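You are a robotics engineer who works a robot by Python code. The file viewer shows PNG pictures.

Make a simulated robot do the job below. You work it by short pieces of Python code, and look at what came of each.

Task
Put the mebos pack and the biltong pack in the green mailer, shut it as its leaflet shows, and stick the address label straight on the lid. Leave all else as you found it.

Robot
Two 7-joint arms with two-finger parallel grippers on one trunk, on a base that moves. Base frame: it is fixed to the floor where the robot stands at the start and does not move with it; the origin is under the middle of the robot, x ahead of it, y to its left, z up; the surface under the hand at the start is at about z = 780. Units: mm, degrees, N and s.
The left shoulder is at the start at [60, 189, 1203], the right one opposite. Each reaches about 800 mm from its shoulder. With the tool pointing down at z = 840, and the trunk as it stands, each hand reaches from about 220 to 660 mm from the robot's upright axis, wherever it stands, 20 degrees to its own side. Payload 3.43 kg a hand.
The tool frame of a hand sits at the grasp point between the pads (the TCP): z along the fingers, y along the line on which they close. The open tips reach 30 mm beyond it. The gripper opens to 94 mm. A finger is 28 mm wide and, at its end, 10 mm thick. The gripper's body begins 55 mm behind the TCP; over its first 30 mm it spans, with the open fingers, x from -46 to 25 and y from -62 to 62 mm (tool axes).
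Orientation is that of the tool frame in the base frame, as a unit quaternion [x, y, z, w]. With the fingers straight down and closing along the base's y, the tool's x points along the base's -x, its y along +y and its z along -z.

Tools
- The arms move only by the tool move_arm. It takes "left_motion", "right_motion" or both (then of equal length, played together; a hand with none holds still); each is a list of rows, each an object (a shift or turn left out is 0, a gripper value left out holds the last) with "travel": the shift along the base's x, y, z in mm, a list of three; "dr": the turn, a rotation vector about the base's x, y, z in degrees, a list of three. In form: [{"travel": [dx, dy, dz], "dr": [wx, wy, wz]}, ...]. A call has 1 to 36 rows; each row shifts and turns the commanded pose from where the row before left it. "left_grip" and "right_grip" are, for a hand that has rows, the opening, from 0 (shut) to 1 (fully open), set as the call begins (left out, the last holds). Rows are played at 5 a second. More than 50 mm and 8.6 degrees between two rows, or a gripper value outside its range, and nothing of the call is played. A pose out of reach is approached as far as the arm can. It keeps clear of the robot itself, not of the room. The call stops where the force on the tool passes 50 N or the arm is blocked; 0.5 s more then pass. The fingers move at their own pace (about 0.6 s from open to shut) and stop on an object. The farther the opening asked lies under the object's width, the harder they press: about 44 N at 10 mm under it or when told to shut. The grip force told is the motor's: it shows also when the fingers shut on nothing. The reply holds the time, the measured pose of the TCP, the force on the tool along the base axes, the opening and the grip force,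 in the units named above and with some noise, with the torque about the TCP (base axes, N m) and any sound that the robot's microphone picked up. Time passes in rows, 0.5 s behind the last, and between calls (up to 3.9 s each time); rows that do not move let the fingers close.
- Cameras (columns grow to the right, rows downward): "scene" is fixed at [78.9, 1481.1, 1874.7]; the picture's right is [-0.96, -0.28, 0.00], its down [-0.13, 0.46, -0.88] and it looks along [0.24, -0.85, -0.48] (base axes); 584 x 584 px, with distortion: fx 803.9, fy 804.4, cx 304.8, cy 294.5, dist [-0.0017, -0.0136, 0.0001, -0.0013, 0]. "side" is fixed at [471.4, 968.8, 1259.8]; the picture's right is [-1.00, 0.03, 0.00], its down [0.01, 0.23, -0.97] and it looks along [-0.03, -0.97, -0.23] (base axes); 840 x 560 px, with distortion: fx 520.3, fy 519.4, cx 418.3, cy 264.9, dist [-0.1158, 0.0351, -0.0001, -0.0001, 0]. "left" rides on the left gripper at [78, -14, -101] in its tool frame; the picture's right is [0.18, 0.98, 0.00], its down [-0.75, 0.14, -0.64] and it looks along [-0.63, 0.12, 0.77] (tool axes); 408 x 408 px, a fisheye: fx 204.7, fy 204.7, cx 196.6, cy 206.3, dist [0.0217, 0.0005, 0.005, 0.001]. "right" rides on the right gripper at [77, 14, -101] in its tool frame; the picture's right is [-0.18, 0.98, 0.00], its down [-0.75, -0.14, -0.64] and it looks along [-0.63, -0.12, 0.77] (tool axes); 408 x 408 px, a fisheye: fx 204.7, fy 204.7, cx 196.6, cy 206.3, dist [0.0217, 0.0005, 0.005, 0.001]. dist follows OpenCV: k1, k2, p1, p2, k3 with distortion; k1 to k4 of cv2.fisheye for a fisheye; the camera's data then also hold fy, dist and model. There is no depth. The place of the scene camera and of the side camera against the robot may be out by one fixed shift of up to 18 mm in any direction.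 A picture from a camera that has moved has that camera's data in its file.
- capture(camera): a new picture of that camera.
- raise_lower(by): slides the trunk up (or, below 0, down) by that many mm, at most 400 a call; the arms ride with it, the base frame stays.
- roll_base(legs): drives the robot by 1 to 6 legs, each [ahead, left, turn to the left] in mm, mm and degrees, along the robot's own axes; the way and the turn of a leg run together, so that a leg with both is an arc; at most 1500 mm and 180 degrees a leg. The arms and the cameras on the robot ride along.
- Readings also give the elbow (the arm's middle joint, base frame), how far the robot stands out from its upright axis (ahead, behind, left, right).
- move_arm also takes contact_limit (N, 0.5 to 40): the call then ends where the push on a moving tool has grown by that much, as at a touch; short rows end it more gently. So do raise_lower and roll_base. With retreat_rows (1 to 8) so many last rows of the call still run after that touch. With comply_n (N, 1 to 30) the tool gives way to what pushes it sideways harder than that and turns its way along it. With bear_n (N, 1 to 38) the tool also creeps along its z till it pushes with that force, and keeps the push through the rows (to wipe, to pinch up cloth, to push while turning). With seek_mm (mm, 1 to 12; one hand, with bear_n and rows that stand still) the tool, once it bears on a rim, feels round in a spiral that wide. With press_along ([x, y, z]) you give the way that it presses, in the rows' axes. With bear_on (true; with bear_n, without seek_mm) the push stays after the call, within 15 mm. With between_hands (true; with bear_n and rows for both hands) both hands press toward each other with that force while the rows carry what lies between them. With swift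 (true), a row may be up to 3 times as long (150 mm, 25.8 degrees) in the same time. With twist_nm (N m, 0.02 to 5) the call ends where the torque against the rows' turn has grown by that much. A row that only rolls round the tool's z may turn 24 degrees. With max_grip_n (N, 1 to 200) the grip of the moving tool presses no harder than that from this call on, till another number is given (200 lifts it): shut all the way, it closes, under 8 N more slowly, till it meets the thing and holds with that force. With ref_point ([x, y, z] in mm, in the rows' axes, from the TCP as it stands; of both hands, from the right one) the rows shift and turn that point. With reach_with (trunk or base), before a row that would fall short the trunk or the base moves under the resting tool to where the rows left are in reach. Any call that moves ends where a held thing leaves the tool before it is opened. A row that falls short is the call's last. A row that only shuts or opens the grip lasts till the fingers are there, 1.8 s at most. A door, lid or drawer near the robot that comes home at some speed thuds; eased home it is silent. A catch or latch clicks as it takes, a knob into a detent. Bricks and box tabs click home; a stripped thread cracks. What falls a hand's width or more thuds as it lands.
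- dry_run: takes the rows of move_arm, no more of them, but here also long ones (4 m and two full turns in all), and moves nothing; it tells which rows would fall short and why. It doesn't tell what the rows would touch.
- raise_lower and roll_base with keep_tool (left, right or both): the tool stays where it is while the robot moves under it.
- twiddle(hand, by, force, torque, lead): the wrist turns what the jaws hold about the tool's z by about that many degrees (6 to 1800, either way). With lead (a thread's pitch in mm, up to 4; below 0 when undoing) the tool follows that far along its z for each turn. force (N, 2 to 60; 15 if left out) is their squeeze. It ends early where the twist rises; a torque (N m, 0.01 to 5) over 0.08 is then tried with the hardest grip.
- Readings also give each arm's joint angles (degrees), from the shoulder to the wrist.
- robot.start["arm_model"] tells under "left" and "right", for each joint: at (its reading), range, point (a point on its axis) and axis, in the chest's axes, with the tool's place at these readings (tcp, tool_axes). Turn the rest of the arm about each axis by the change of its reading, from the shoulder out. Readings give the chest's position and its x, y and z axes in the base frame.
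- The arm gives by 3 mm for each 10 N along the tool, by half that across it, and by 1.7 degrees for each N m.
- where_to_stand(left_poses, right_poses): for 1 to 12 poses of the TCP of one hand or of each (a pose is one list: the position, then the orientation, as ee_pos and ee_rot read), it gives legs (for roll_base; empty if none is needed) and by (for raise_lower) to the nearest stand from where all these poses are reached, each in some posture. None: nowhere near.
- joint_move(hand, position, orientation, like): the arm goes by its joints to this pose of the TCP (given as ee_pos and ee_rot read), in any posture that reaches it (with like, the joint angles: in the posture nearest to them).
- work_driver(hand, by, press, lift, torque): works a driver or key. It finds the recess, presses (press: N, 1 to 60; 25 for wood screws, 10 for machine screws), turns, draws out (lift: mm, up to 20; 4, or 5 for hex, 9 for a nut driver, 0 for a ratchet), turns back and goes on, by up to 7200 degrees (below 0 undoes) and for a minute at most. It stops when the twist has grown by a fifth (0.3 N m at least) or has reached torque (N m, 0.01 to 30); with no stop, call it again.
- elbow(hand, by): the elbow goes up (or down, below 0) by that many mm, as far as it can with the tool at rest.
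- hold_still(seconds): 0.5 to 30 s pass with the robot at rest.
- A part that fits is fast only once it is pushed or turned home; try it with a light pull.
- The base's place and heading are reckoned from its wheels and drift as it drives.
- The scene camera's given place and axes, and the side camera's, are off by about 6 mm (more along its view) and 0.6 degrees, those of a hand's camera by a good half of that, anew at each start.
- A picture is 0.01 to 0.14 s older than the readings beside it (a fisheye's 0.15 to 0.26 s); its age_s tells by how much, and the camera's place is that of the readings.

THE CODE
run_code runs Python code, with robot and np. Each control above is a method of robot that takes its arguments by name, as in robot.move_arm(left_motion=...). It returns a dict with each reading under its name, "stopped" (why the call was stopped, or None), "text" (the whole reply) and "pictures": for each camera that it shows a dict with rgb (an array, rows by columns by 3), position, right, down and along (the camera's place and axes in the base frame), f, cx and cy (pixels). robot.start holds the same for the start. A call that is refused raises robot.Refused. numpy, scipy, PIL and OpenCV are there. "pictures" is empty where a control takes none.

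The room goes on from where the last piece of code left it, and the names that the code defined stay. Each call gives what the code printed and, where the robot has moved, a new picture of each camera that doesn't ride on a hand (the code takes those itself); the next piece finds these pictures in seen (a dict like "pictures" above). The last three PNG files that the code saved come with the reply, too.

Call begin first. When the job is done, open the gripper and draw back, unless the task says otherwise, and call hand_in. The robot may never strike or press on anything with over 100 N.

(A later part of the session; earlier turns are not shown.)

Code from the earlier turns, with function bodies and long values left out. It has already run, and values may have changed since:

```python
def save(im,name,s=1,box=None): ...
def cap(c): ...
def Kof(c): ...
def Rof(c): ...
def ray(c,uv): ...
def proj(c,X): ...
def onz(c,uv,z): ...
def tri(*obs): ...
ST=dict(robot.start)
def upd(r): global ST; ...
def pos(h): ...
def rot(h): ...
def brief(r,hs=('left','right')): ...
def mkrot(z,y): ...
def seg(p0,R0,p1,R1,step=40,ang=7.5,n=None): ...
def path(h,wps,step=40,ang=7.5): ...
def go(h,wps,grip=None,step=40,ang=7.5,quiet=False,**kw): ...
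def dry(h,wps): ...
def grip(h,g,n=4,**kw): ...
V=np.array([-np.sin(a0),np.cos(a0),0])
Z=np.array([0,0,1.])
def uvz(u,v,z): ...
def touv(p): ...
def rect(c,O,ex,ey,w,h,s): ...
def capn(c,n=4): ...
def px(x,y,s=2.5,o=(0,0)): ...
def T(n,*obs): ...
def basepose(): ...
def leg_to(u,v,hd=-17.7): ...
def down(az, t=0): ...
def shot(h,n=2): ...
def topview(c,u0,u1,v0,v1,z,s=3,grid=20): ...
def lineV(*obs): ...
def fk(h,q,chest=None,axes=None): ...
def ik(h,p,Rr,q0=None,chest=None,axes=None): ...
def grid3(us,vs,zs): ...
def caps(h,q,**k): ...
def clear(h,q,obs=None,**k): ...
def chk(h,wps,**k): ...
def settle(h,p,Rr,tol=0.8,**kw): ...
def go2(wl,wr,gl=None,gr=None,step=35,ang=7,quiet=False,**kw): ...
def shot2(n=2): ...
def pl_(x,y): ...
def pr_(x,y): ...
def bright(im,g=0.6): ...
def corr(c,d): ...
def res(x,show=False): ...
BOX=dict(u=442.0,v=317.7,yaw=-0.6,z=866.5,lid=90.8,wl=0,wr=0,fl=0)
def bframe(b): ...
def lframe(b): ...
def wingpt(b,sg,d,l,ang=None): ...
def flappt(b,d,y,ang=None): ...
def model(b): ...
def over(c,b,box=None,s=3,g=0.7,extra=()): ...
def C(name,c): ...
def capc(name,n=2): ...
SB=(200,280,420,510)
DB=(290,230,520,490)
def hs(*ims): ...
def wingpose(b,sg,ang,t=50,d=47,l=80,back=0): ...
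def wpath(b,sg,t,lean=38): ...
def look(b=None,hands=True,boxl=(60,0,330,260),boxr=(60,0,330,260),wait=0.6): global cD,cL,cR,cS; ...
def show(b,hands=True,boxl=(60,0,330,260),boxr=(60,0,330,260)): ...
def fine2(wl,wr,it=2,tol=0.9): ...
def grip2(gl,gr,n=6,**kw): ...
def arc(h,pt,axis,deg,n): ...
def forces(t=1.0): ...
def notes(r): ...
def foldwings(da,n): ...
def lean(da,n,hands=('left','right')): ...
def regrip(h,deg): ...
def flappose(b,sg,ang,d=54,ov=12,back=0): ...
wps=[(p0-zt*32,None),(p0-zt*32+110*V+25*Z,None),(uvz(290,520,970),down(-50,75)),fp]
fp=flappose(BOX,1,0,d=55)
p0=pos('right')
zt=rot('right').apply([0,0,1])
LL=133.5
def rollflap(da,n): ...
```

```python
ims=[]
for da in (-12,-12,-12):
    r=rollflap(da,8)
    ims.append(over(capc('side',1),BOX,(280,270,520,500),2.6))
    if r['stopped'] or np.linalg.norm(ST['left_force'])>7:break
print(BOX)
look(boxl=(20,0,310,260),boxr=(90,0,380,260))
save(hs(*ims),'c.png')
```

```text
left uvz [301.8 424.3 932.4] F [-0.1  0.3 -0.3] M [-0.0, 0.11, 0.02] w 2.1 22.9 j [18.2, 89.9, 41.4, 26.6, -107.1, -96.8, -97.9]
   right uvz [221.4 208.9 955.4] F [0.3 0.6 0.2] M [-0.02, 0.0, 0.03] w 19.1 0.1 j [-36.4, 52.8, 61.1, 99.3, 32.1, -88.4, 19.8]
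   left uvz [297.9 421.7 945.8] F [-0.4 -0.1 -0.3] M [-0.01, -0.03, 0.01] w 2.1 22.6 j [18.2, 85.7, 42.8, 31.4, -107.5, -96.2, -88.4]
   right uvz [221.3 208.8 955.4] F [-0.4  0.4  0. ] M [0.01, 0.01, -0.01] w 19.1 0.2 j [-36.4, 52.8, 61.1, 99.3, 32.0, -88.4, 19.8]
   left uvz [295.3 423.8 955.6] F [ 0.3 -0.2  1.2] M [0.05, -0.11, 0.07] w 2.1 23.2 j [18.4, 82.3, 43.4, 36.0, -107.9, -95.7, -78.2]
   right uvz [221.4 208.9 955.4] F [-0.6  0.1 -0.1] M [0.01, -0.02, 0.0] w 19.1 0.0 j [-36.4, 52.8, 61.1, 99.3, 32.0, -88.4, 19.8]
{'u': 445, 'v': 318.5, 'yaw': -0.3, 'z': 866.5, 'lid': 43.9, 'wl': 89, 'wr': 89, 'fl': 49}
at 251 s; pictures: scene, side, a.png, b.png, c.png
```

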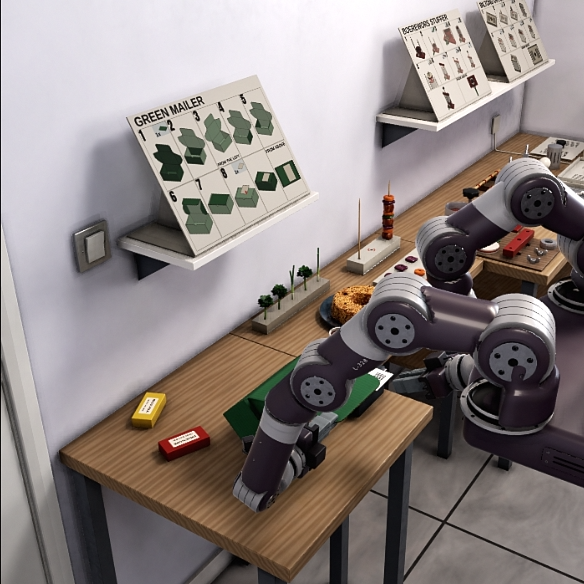

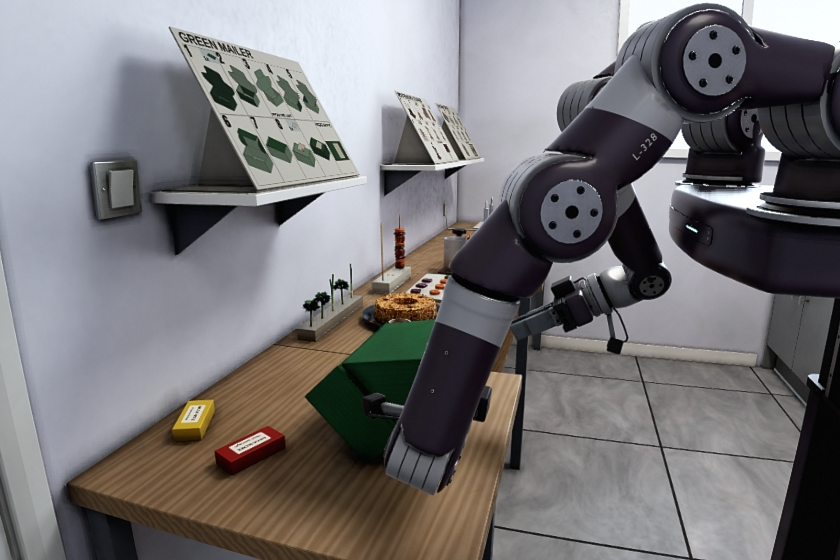

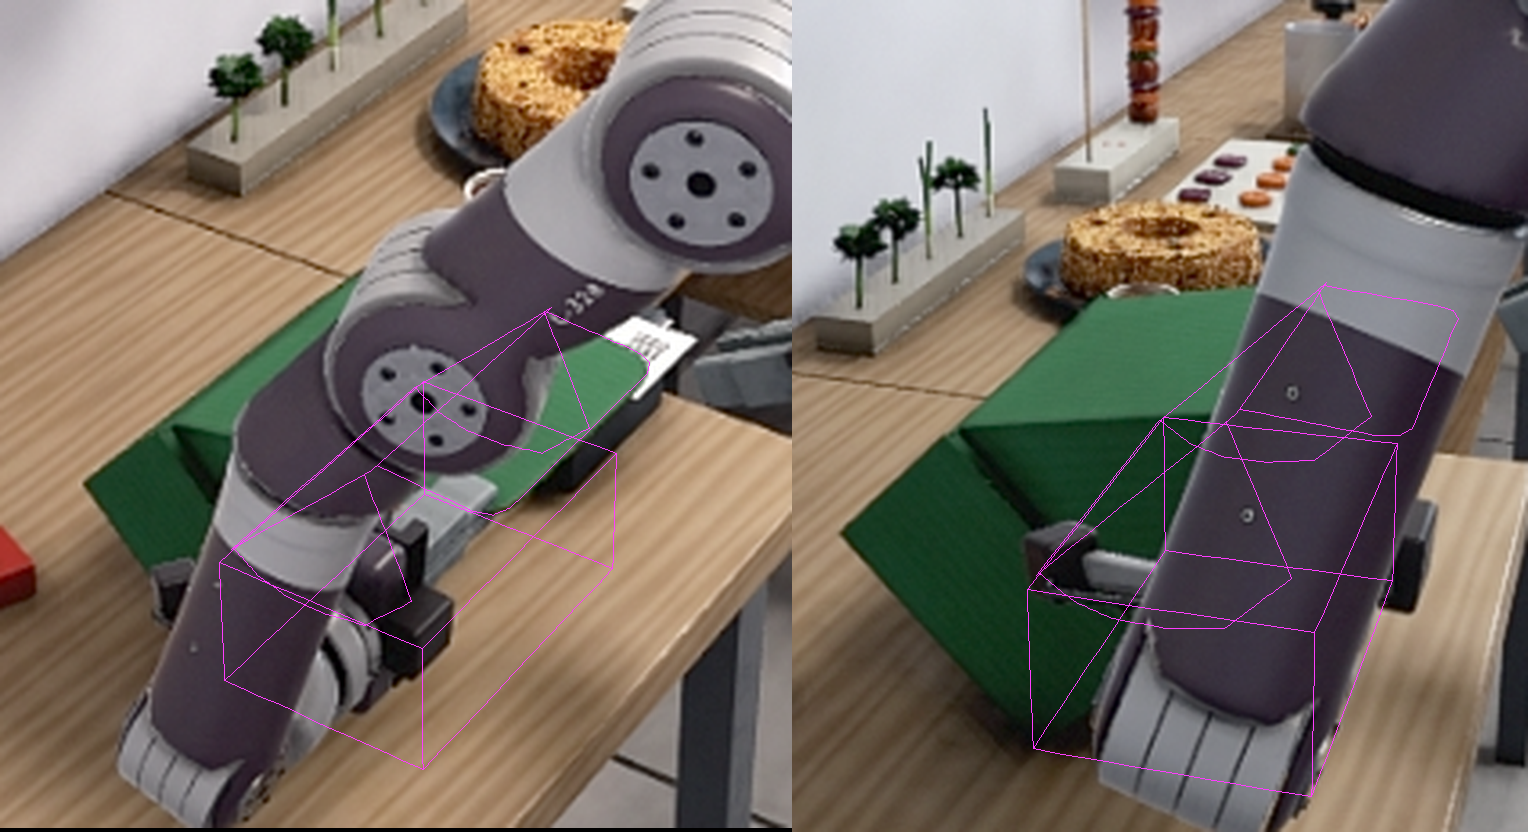

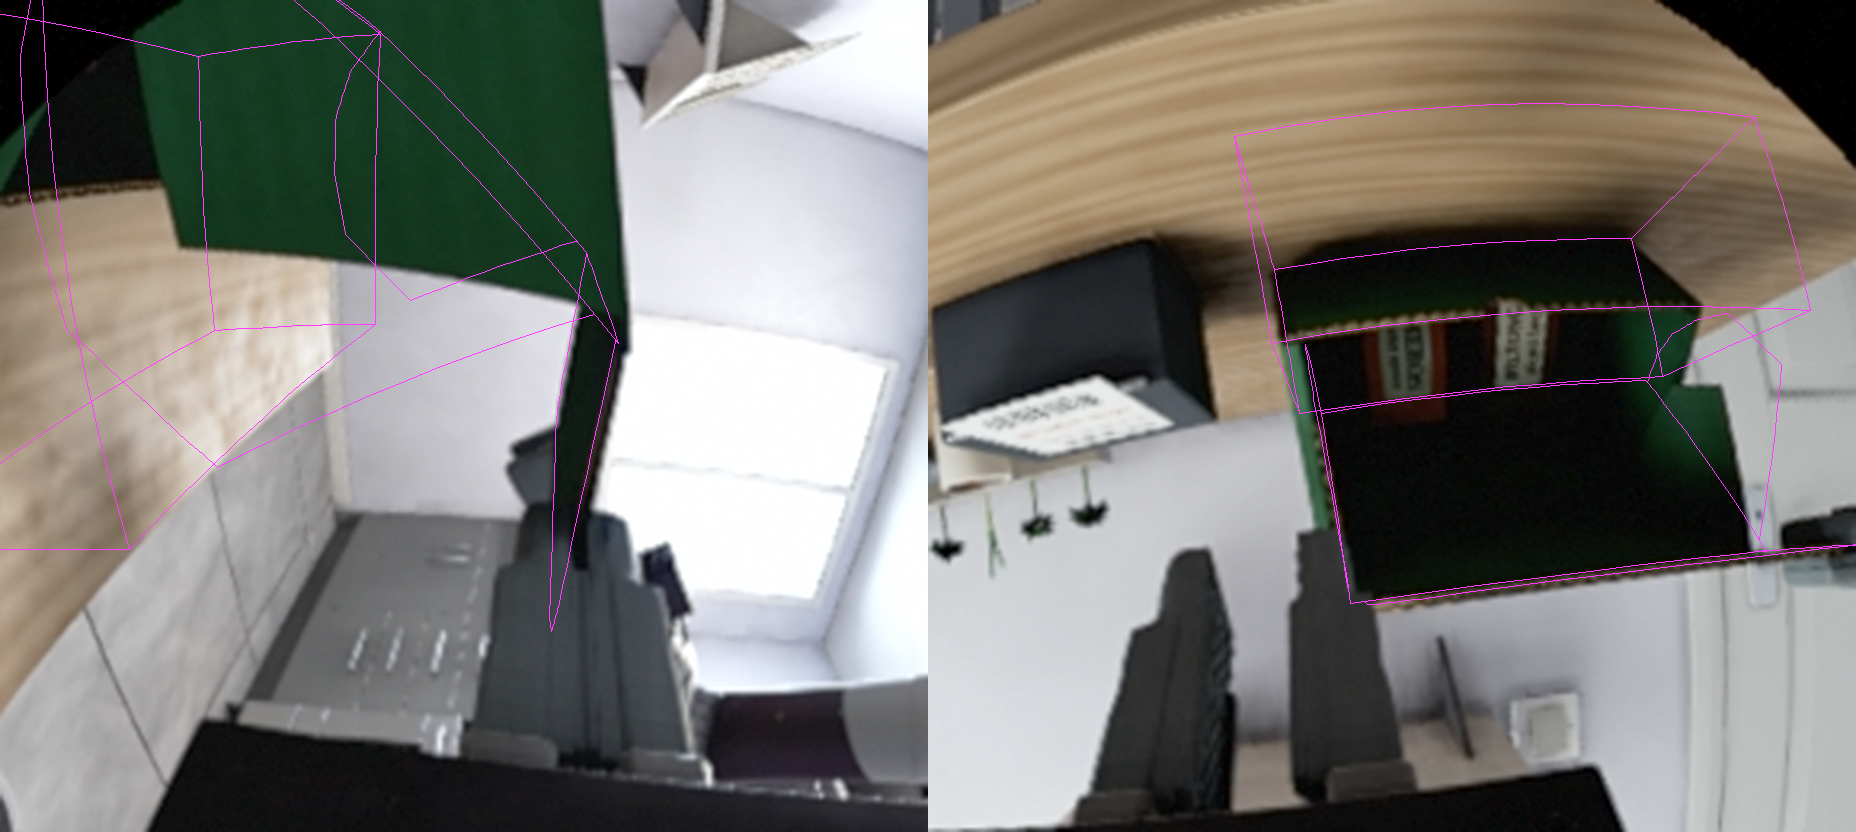

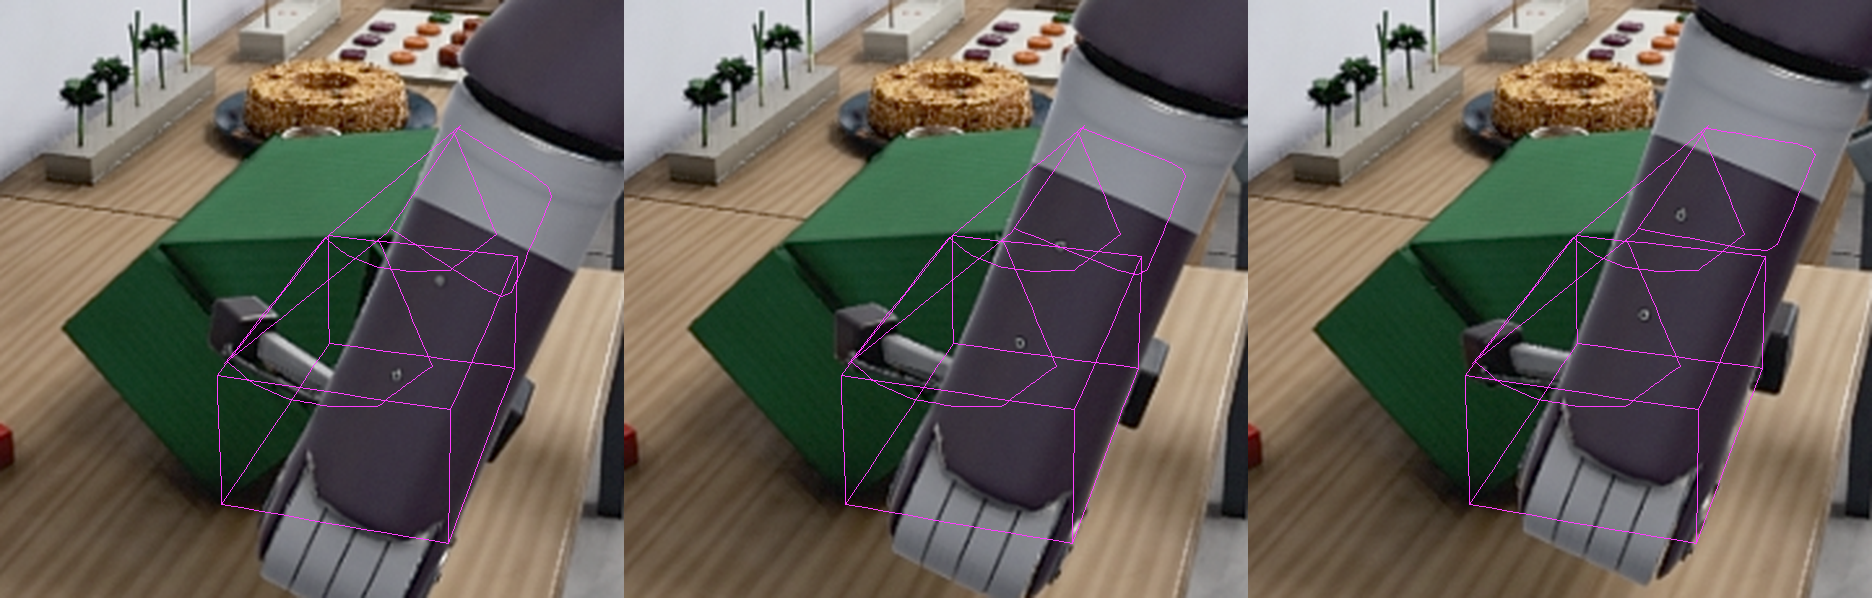

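```python
def onv(c,uv,v):
    o,d=ray(c,uv);return o+d*(v-o@V)/(d@V)
def ps(x,y):return px(x,y,3.6,SB[:2])
def pd(x,y):return px(x-792,y,3.2,DB[:2])
for n,a,b in(('BLb',(84,484),(842,533)),('BLt',(163,427),(948,433)),('HL',(176,427),(961,429))):
    X,e=tri((cS,ps(*a)),(cD,pd(*b)));print(n,touv(X),e,touv(onv(cD,pd(*b),422 if n!='HL' else 412)))
print('red',touv(onz(cD,(285,437),803)),touv(onz(cD,(268,427),803)),touv(onz(cS,(209,434),803)),touv(onz(cS,(201,426),803)))
save(hs(over(cD,None,(270,300,450,480),5),over(cR,None,(170,50,380,220),5,g=0.45)),'a.png')
```

```text
BLb [539.2 422.9 880.4] [0.6 0.6] [539.2 422.  879.6]
BLt [486.2 413.7 934.7] [0.8 0.8] [481.6 422.  938.2]
HL [480.6 410.  935.3] [0. 0.] [479.7 412.  936.2]
red [579.6 423.6 803. ] [621.8 404.9 803. ] [590.2 415.  803. ] [622.6 403.  803. ]
at 251 s; pictures: a.png
```

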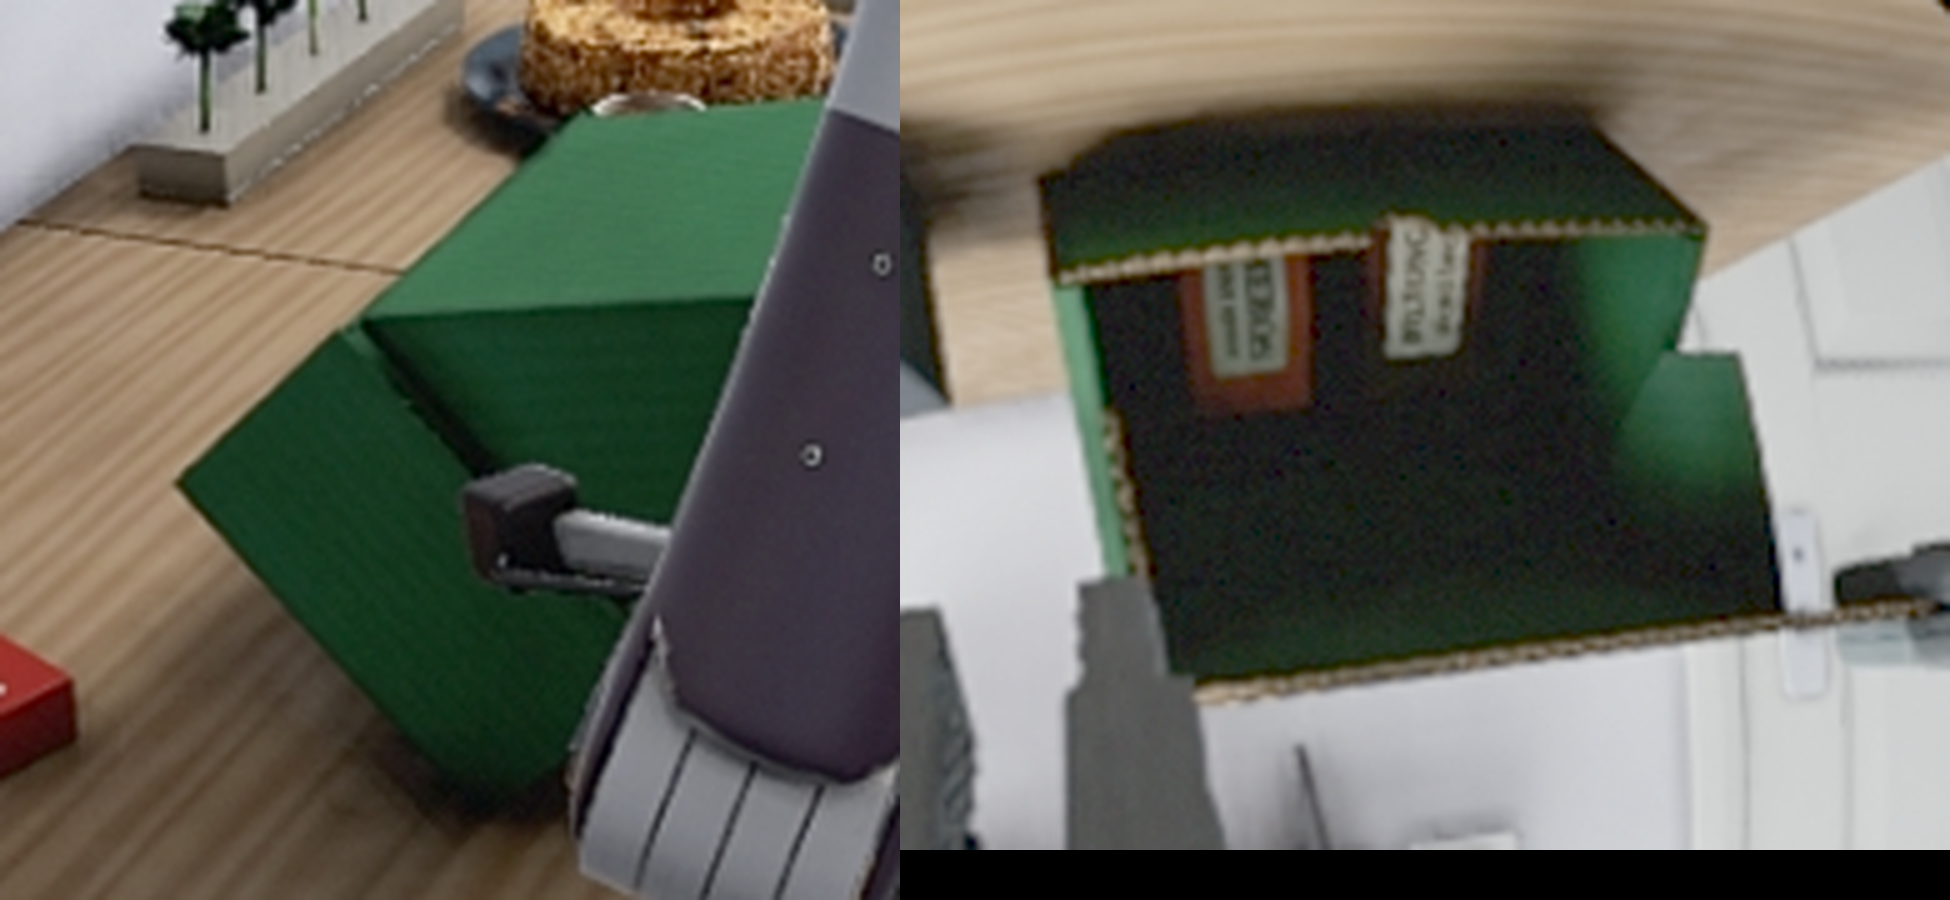

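```python
def cpos(Pu,tau,phi):
    a=135-LL*np.cos(np.radians(phi));b=86+LL*np.sin(np.radians(phi));t=np.radians(tau)
    return np.array([Pu+a*np.cos(t)-b*np.sin(t),780.5+a*np.sin(t)+b*np.cos(t)])
def hold_pose(Pu,tau,phi,beta,v=423):
    c=cpos(Pu,tau,phi);g=np.radians(phi-tau-beta);f=-np.cos(g)*eu0+np.sin(g)*Z
    return uvz(c[0],v,c[1])+55*f,mkrot(-ev0,np.cross(-ev0,-f))
_,eu0,ev0=bframe(BOX)
st=np.array([445.,46.4,56,14.7])
p,Q=hold_pose(*st);print(cpos(*st[:3]),touv(p),touv(pos('left')),np.degrees((Q*rot('left').inv()).as_rotvec()))
off=pos('left')-p
def carry(s1,n):
    global st
    ps_=[hold_pose(*(st+(np.array(s1)-st)*k/n)) for k in range(n+1)]
    rows=[seg(a[0],a[1],b[0],b[1],n=1)[0] for a,b in zip(ps_[:-1],ps_[1:])]
    r=upd(robot.move_arm(left_motion=rows));notes(r);st=np.array(s1,float);forces(0.8);return r
ims=[]
for s1 in ([445,38,53,18],[445,30,50,20],[443,22,48,20]):
    r=carry(s1,7);c=capc('side',1);ims.append(over(c,None,(240,270,480,500),2.6))
    if r['stopped']:break
save(hs(*ims),'c.png');cL,cR=capc('left'),capc('right');save(hs(over(cL,None,(0,0,340,270),2.7),over(cR,None,(90,0,380,260),3.2)),'b.png')
```

```text
[344.2 959.8] [289.4 423.3 954.9] [295.3 423.8 955.6] [0.2 0.5 0.2]
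   left uvz [321.2 423.2 963.4] F [ 0.4  0.3 -0.3] M [0.08, 0.01, 0.03] w 2.1 22.8 j [17.1, 84.8, 38.7, 33.9, -106.3, -96.9, -71.6]
   right uvz [221.4 208.8 955.4] F [-0.3  0.1 -1.3] M [0.02, 0.02, 0.01] w 19.1 0.0 j [-36.4, 52.8, 61.1, 99.3, 32.1, -88.4, 19.8]
   left uvz [346.4 423.7 968. ] F [ 0.7 -0.5  1.7] M [0.12, -0.08, -0.06] w 2.1 22.6 j [16.4, 89.3, 32.3, 30.6, -105.0, -98.1, -63.6]
   right uvz [221.3 208.7 955.4] F [-0.5  0.4  0.4] M [-0.0, 0.01, -0.01] w 19.1 0.0 j [-36.4, 52.8, 61.1, 99.3, 32.1, -88.4, 19.8]
   left uvz [367.5 423.4 974. ] F [ 1.4 -0.3  0. ] M [0.1, -0.09, -0.02] w 2.1 22.9 j [15.6, 92.4, 26.8, 29.1, -103.5, -98.3, -53.4]
   right uvz [221.4 208.7 955.4] F [-0.9 -0.1 -0.2] M [-0.02, -0.01, 0.0] w 19.1 0.1 j [-36.5, 52.8, 61.1, 99.3, 32.1, -88.4, 19.8]
at 259 s; pictures: scene, side, c.png, b.png
```

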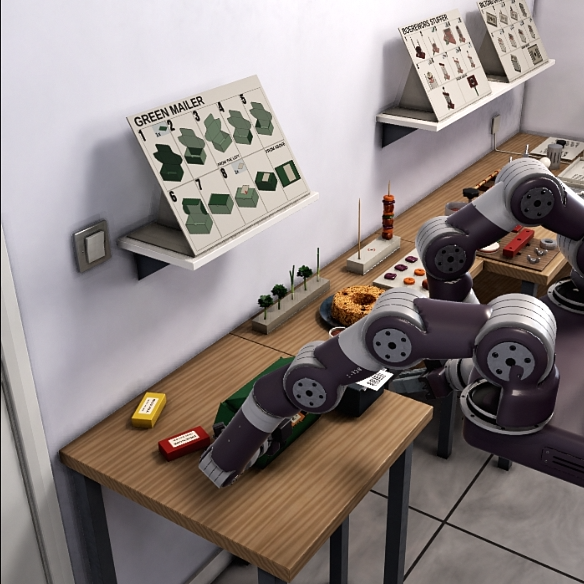

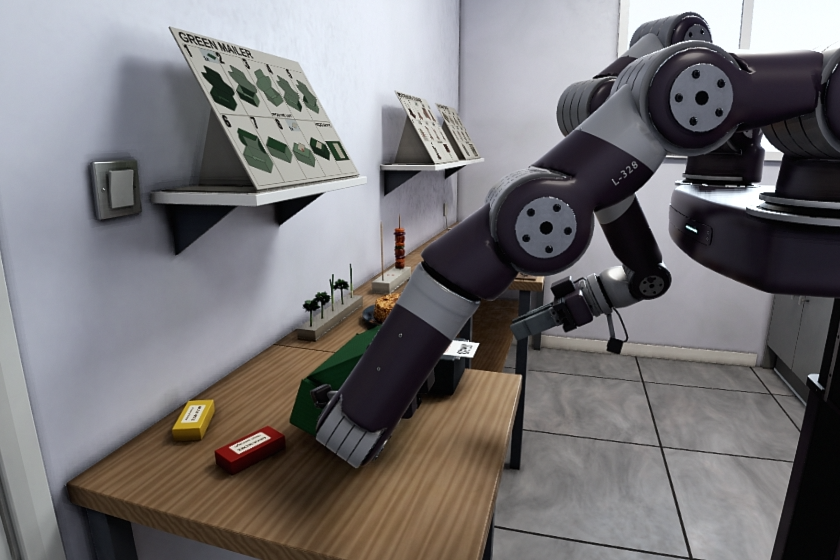

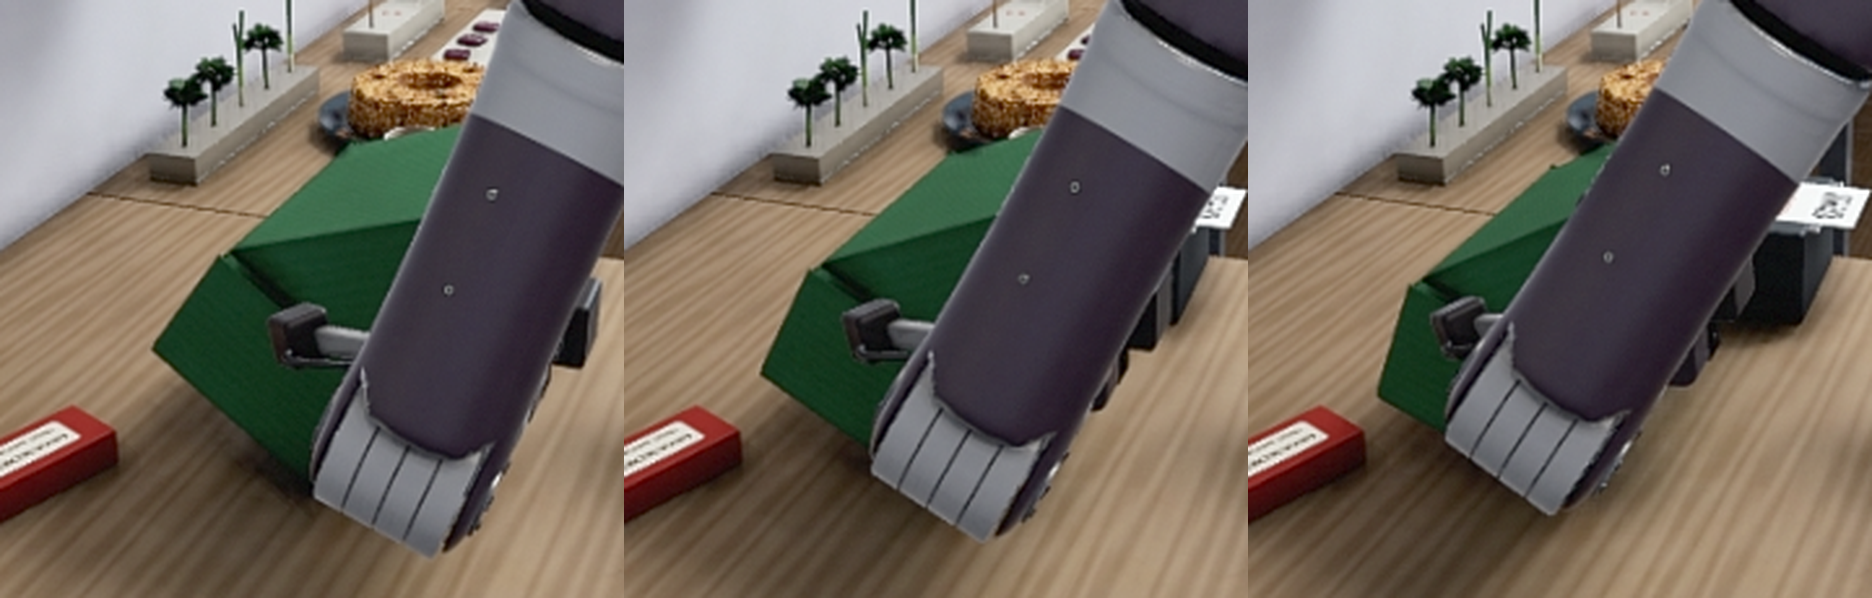

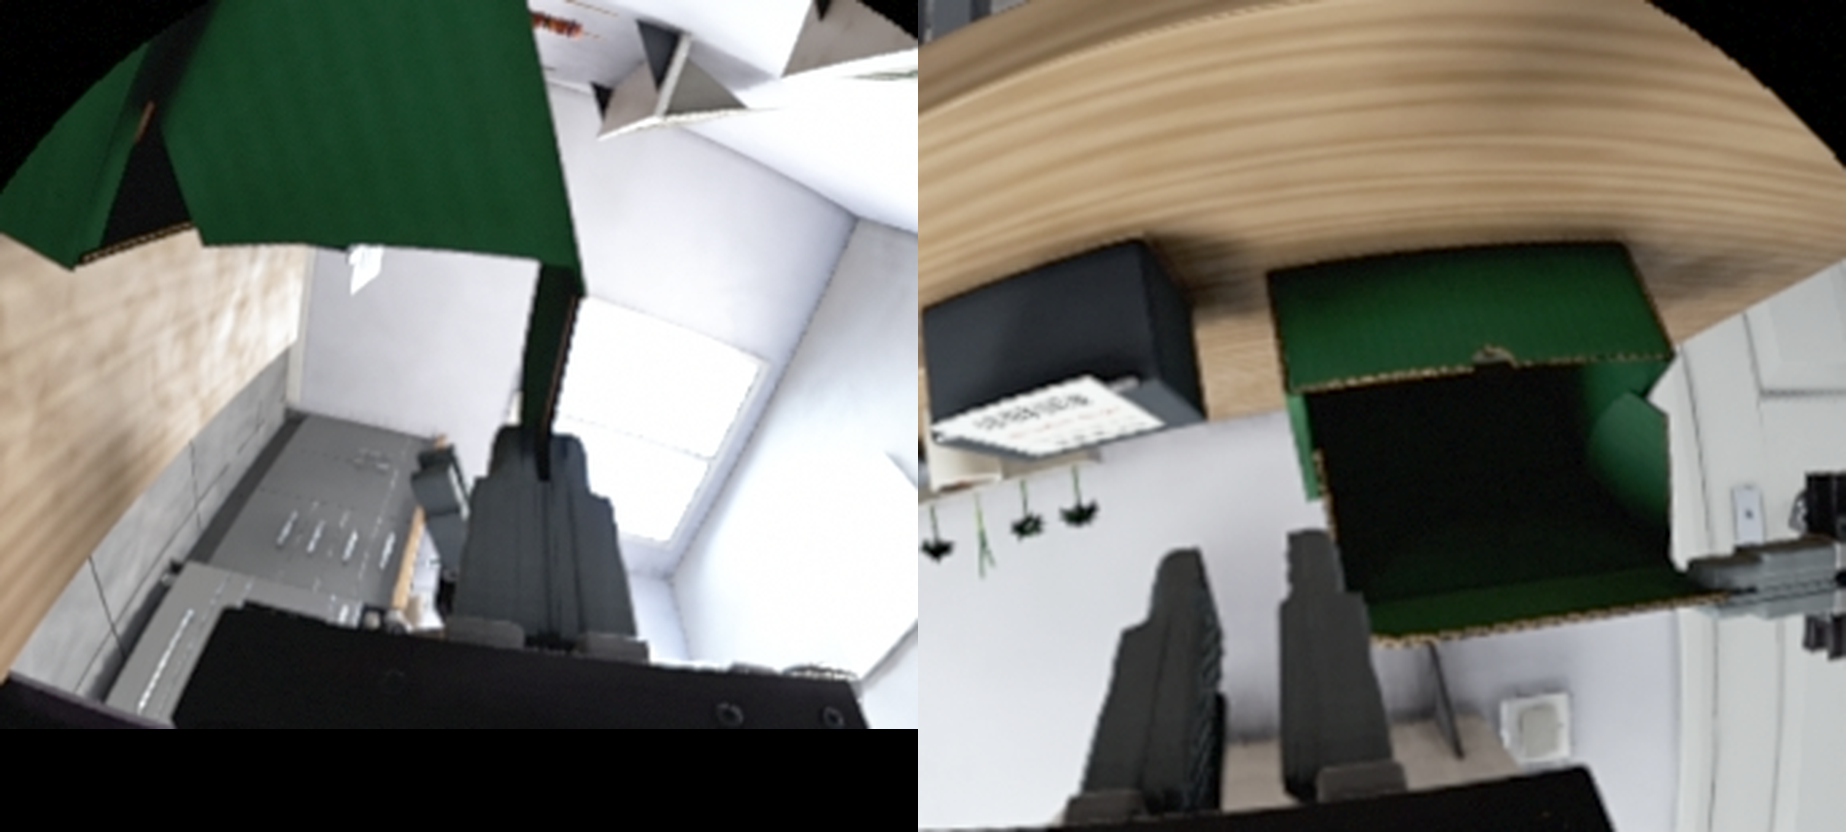

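```python
def tiltnow(c):
    return None
ims=[]
for s1 in ([415,16,46,16],[380,9,45,15]):
    r=carry(s1,10);c=capc('side',1);ims.append(over(c,None,(240,270,480,500),2.6))
    if r['stopped']:break
ims.append(over(capc('scene',1),None,(170,300,410,530),2.6))
save(hs(*ims),'c.png');cL,cR=capc('left'),capc('right');save(hs(over(cL,None,(0,0,340,270),2.7),over(cR,None,(90,0,380,260),3.2)),'b.png')
```

```text
left uvz [359.  423.  980.7] F [0.8 0.9 2.1] M [0.06, -0.2, 0.02] w 2.1 23.1 j [15.9, 88.4, 29.5, 33.6, -104.0, -97.7, -49.0]
   right uvz [221.4 208.9 955.4] F [0.4 0.  0.6] M [0.03, 0.01, 0.03] w 19.1 0.0 j [-36.5, 52.8, 61.1, 99.3, 32.1, -88.4, 19.8]
   left uvz [346.1 424.1 984.9] F [ 0.3 -0.   0.2] M [0.09, -0.2, 0.0] w 2.1 23.4 j [16.3, 84.2, 32.4, 38.2, -104.9, -96.9, -45.3]
   right uvz [221.4 208.9 955.4] F [ 0.5  0.9 -0.1] M [-0.01, -0.01, -0.03] w 19.1 0.0 j [-36.4, 52.8, 61.1, 99.3, 32.1, -88.4, 19.8]
at 265 s; pictures: scene, side, c.png, b.png
```

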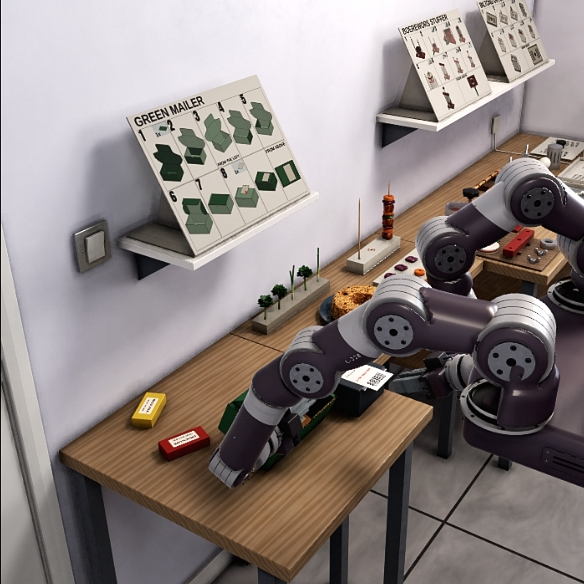

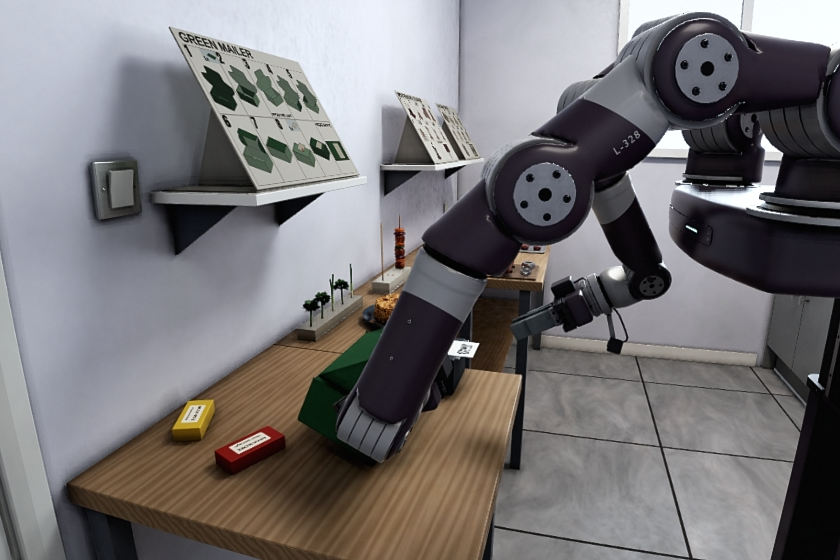

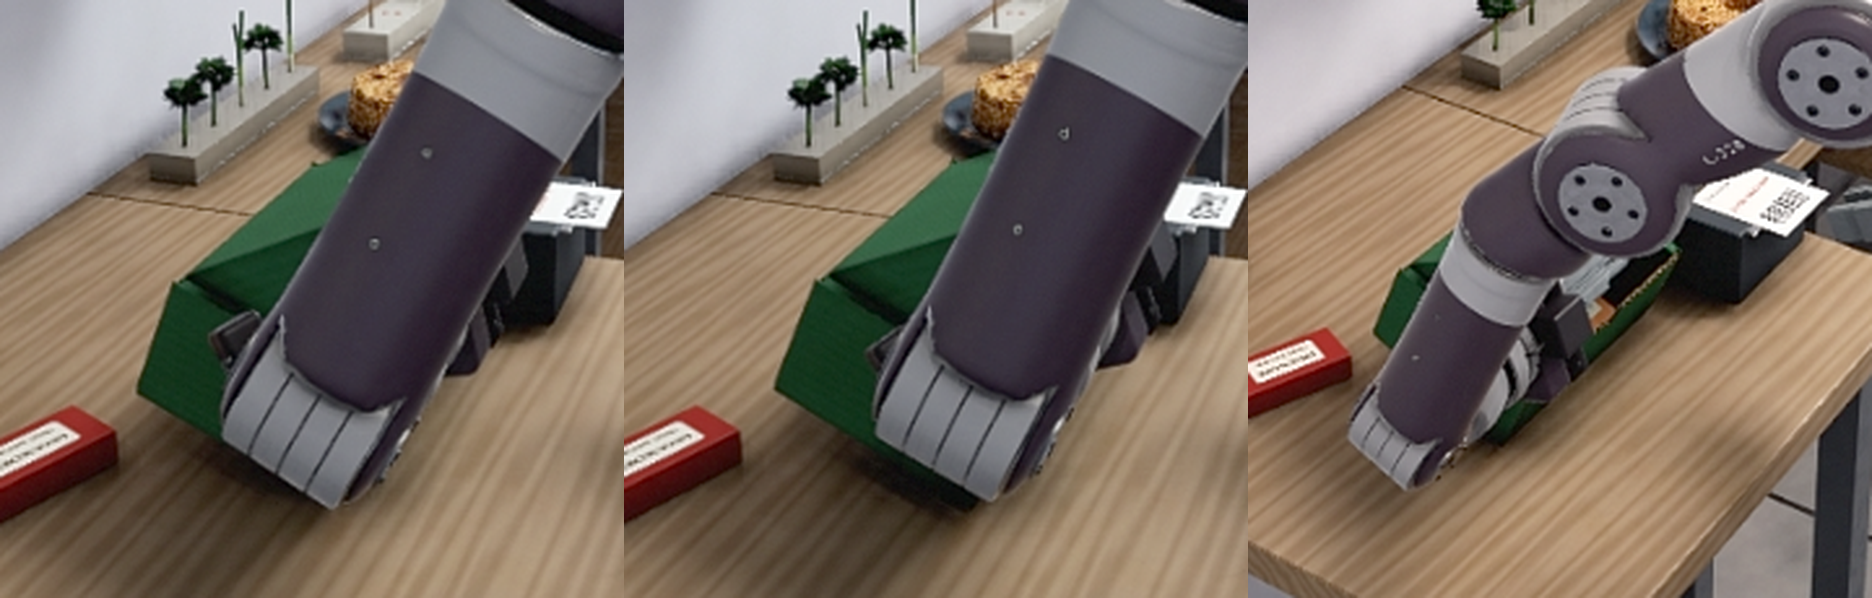

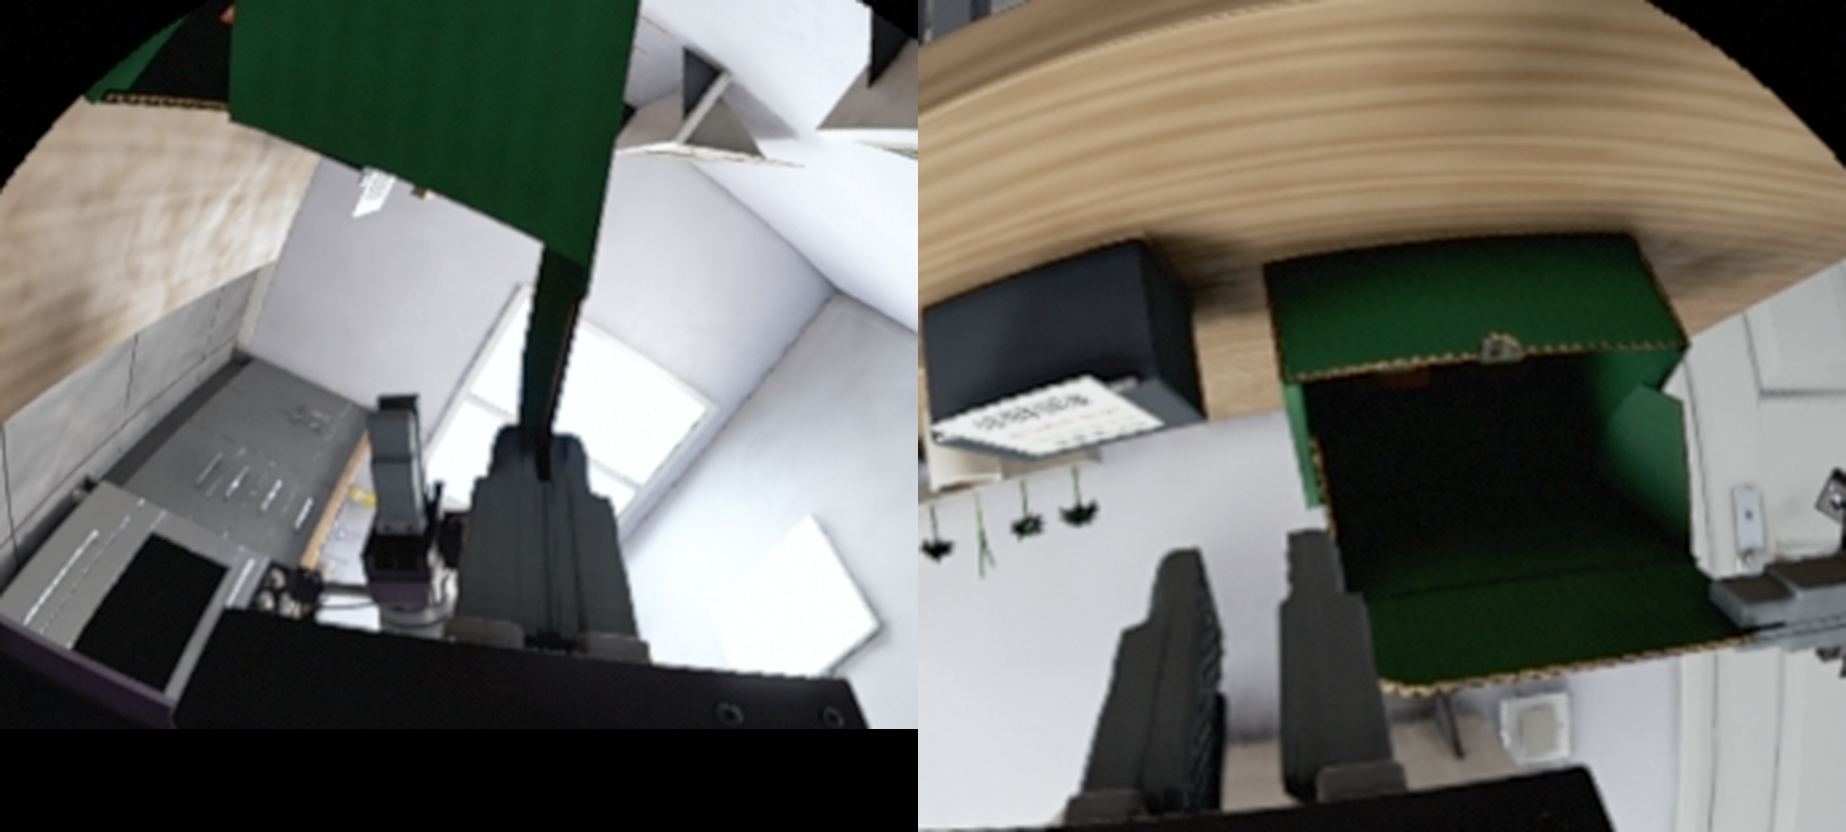

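```python
r=upd(robot.raise_lower(by=-50,keep_tool='both'));notes(r);forces()
cS,cD,cR=capc('scene',2),capc('side',2),capc('right')
save(hs(over(cD,None,(250,350,370,470),8),over(cS,None,(180,370,290,490),8)),'a.png')
for n,p in(('FLb',(1632,235)),('FRb',(1265,265))):print(n,touv(onz(cR,px(p[0]-918,p[1],3.2,(90,0)),780.5)))
```

```text
# right hand out of reach, approached as far as the arm can: row 1
   left uvz [346.1 424.1 984.9] F [0.4 0.2 0.8] M [0.08, -0.19, 0.09] w 2.1 23.9 j [16.3, 84.2, 32.4, 38.2, -104.8, -96.9, -45.3]
   right uvz [221.4 208.8 955.4] F [-0.4  0.1  0. ] M [0.01, -0.02, 0.02] w 19.1 0.0 j [-36.4, 52.8, 61.1, 99.3, 32.1, -88.4, 19.8]
FLb [440.7 427.6 780.5]
FRb [438.5 215.9 780.5]
at 266 s; pictures: scene, side, a.png
```

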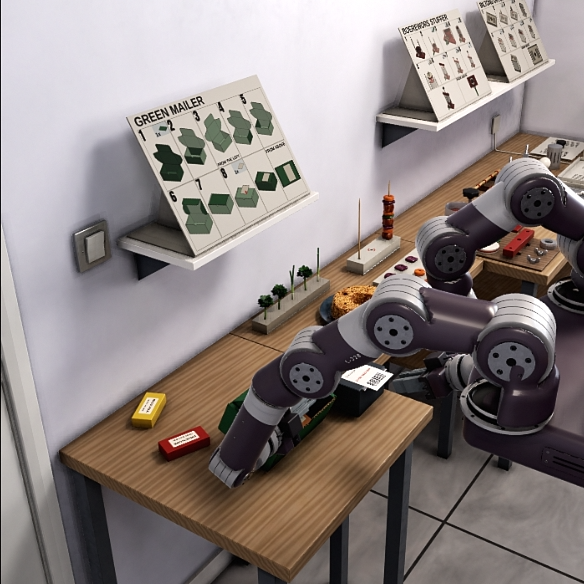

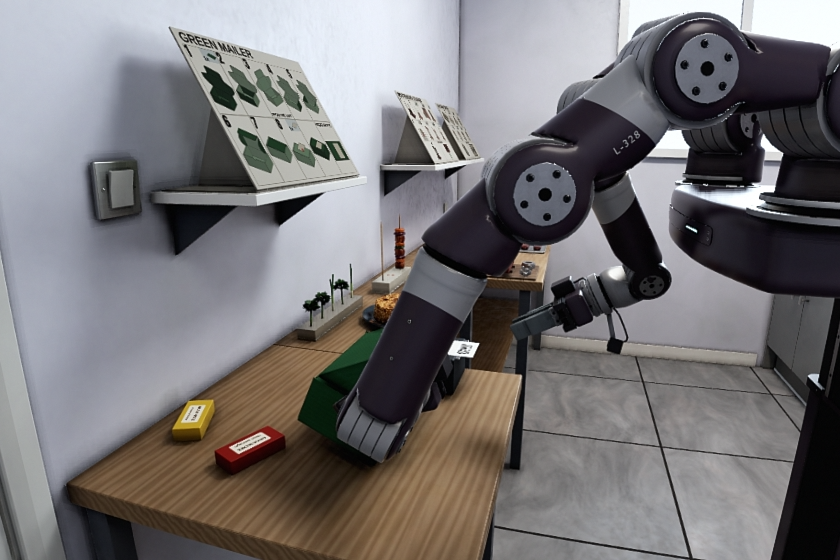

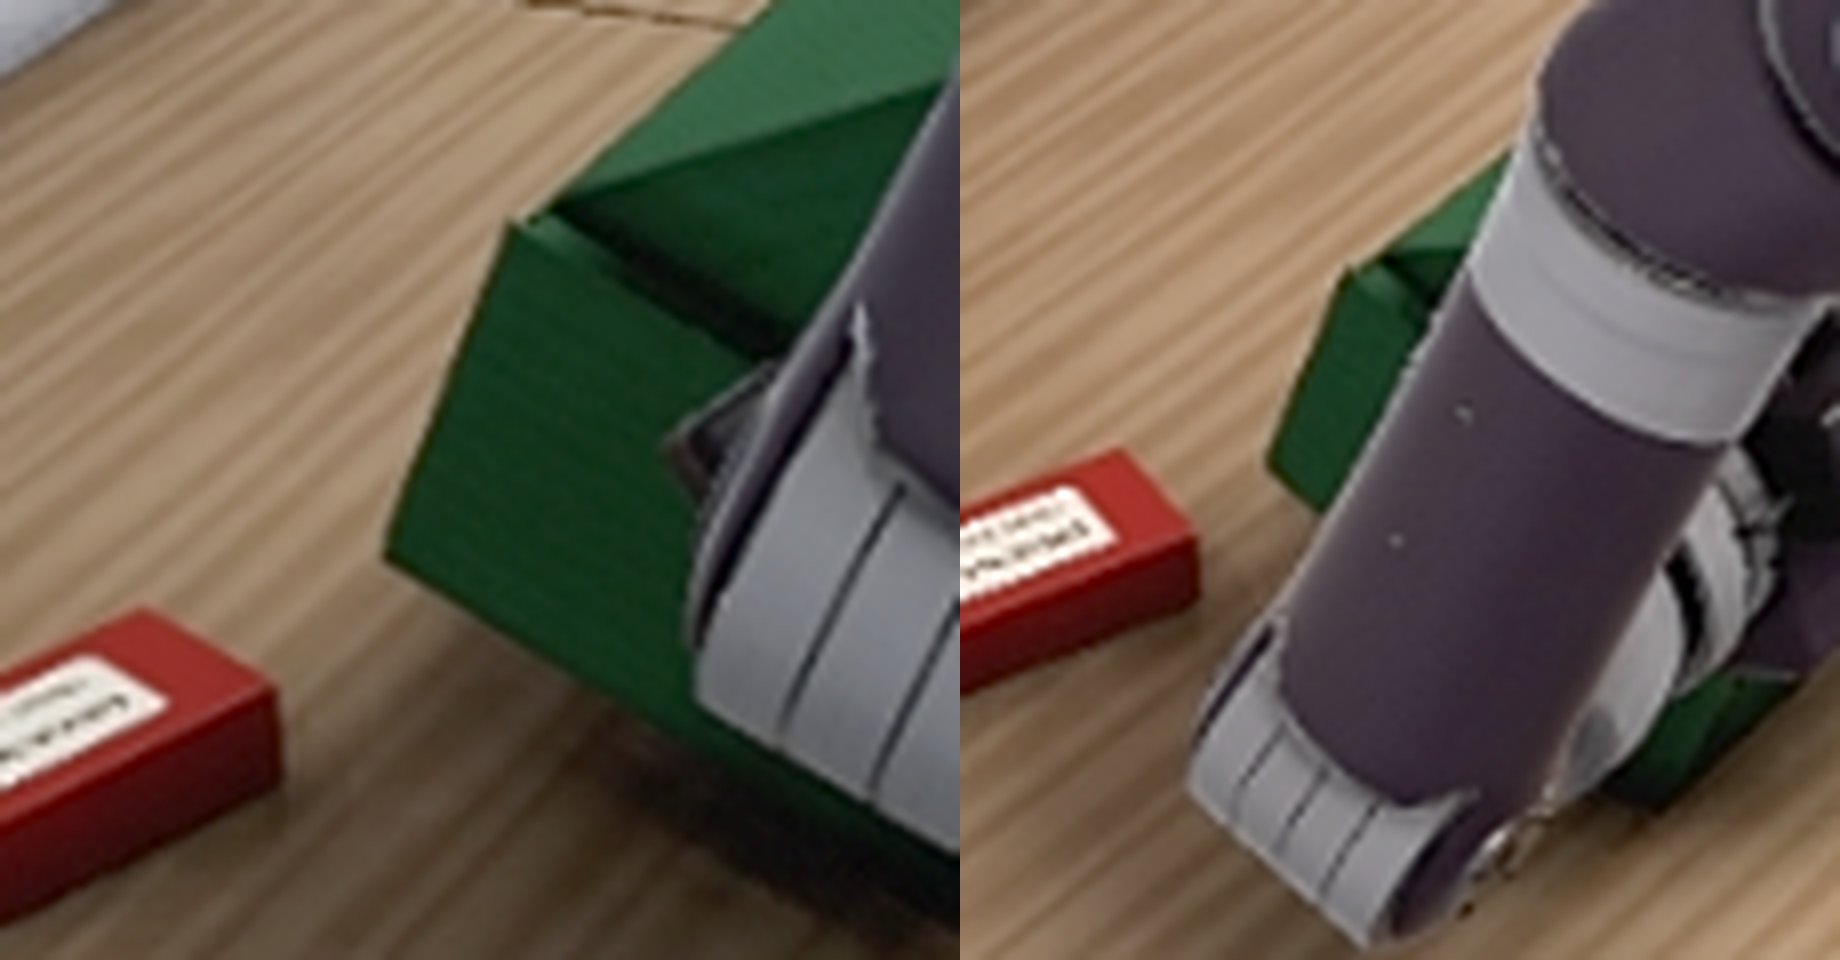

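```python
for n,a,b in(('BLb',(1266,465),(383,553)),('BLt',(1350,266),(512,220)),('red',(1197,534),(277,688)),('redb',(1198,598),(281,765))):
    pa=px(a[0]-960,a[1],8,(180,370));pb=px(*b,8,(250,350))
    X,e=tri((cS,pa),(cD,pb));print(n,touv(X),e,touv(onv(cD,pb,424)))
print(touv(onz(cS,px(1650-960,812,8,(180,370)),780.5)))
r=go('right',[(uvz(255,130,1000),down(10,45))],step=20,ang=5)
r=upd(robot.raise_lower(by=-50,keep_tool='both'));notes(r);forces();print(touv(ST['chest position']))
```

```text
BLb [554.1 425.4 841.1] [0.5 0.5] [554.5 424.  839.9]
BLt [524.2 421.  913.3] [0.7 0.7] [522.  424.  914.5]
red [580.9 424.5 806.4] [0.7 0.7] [580.6 424.  805.6]
redb [574.7 433.9 795.1] [0.3 0.3] [581.2 424.  788.1]
[434.2 424.6 780.5]
stopped=None t=267.8
 right p=[281.8, 44.8, 1000.1] z=[0.7, -0.1, -0.7] y=[0.14, 0.99, -0.01] F=[0.3, 0.4, -0.2] M=[0.01, 0.01, -0.01] w=19.1 g=0.0 j=[7.9, 35.7, 50.4, 116.9, -13.3, -67.5, -7.8]
 # right joints allow a turn about the tool's z of: [180.0, -160.0]
 # right hand out of reach, approached as far as the arm can: row 1
   left uvz [345.8 421.3 985.1] F [1.  1.3 0.6] M [0.05, -0.08, 0.03] w 2.1 23.1 j [16.3, 82.4, 32.3, 41.0, -104.9, -96.5, -46.0]
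   right uvz [ 255.2  128.4 1001.4] F [-0.7 -0.7  1. ] M [0.01, 0.01, -0.01] w 19.1 0.0 j [7.8, 32.5, 52.2, 116.7, -13.4, -66.1, -7.4]
[-126.9  318.7 1296.9]
at 271 s; pictures: scene, side
```

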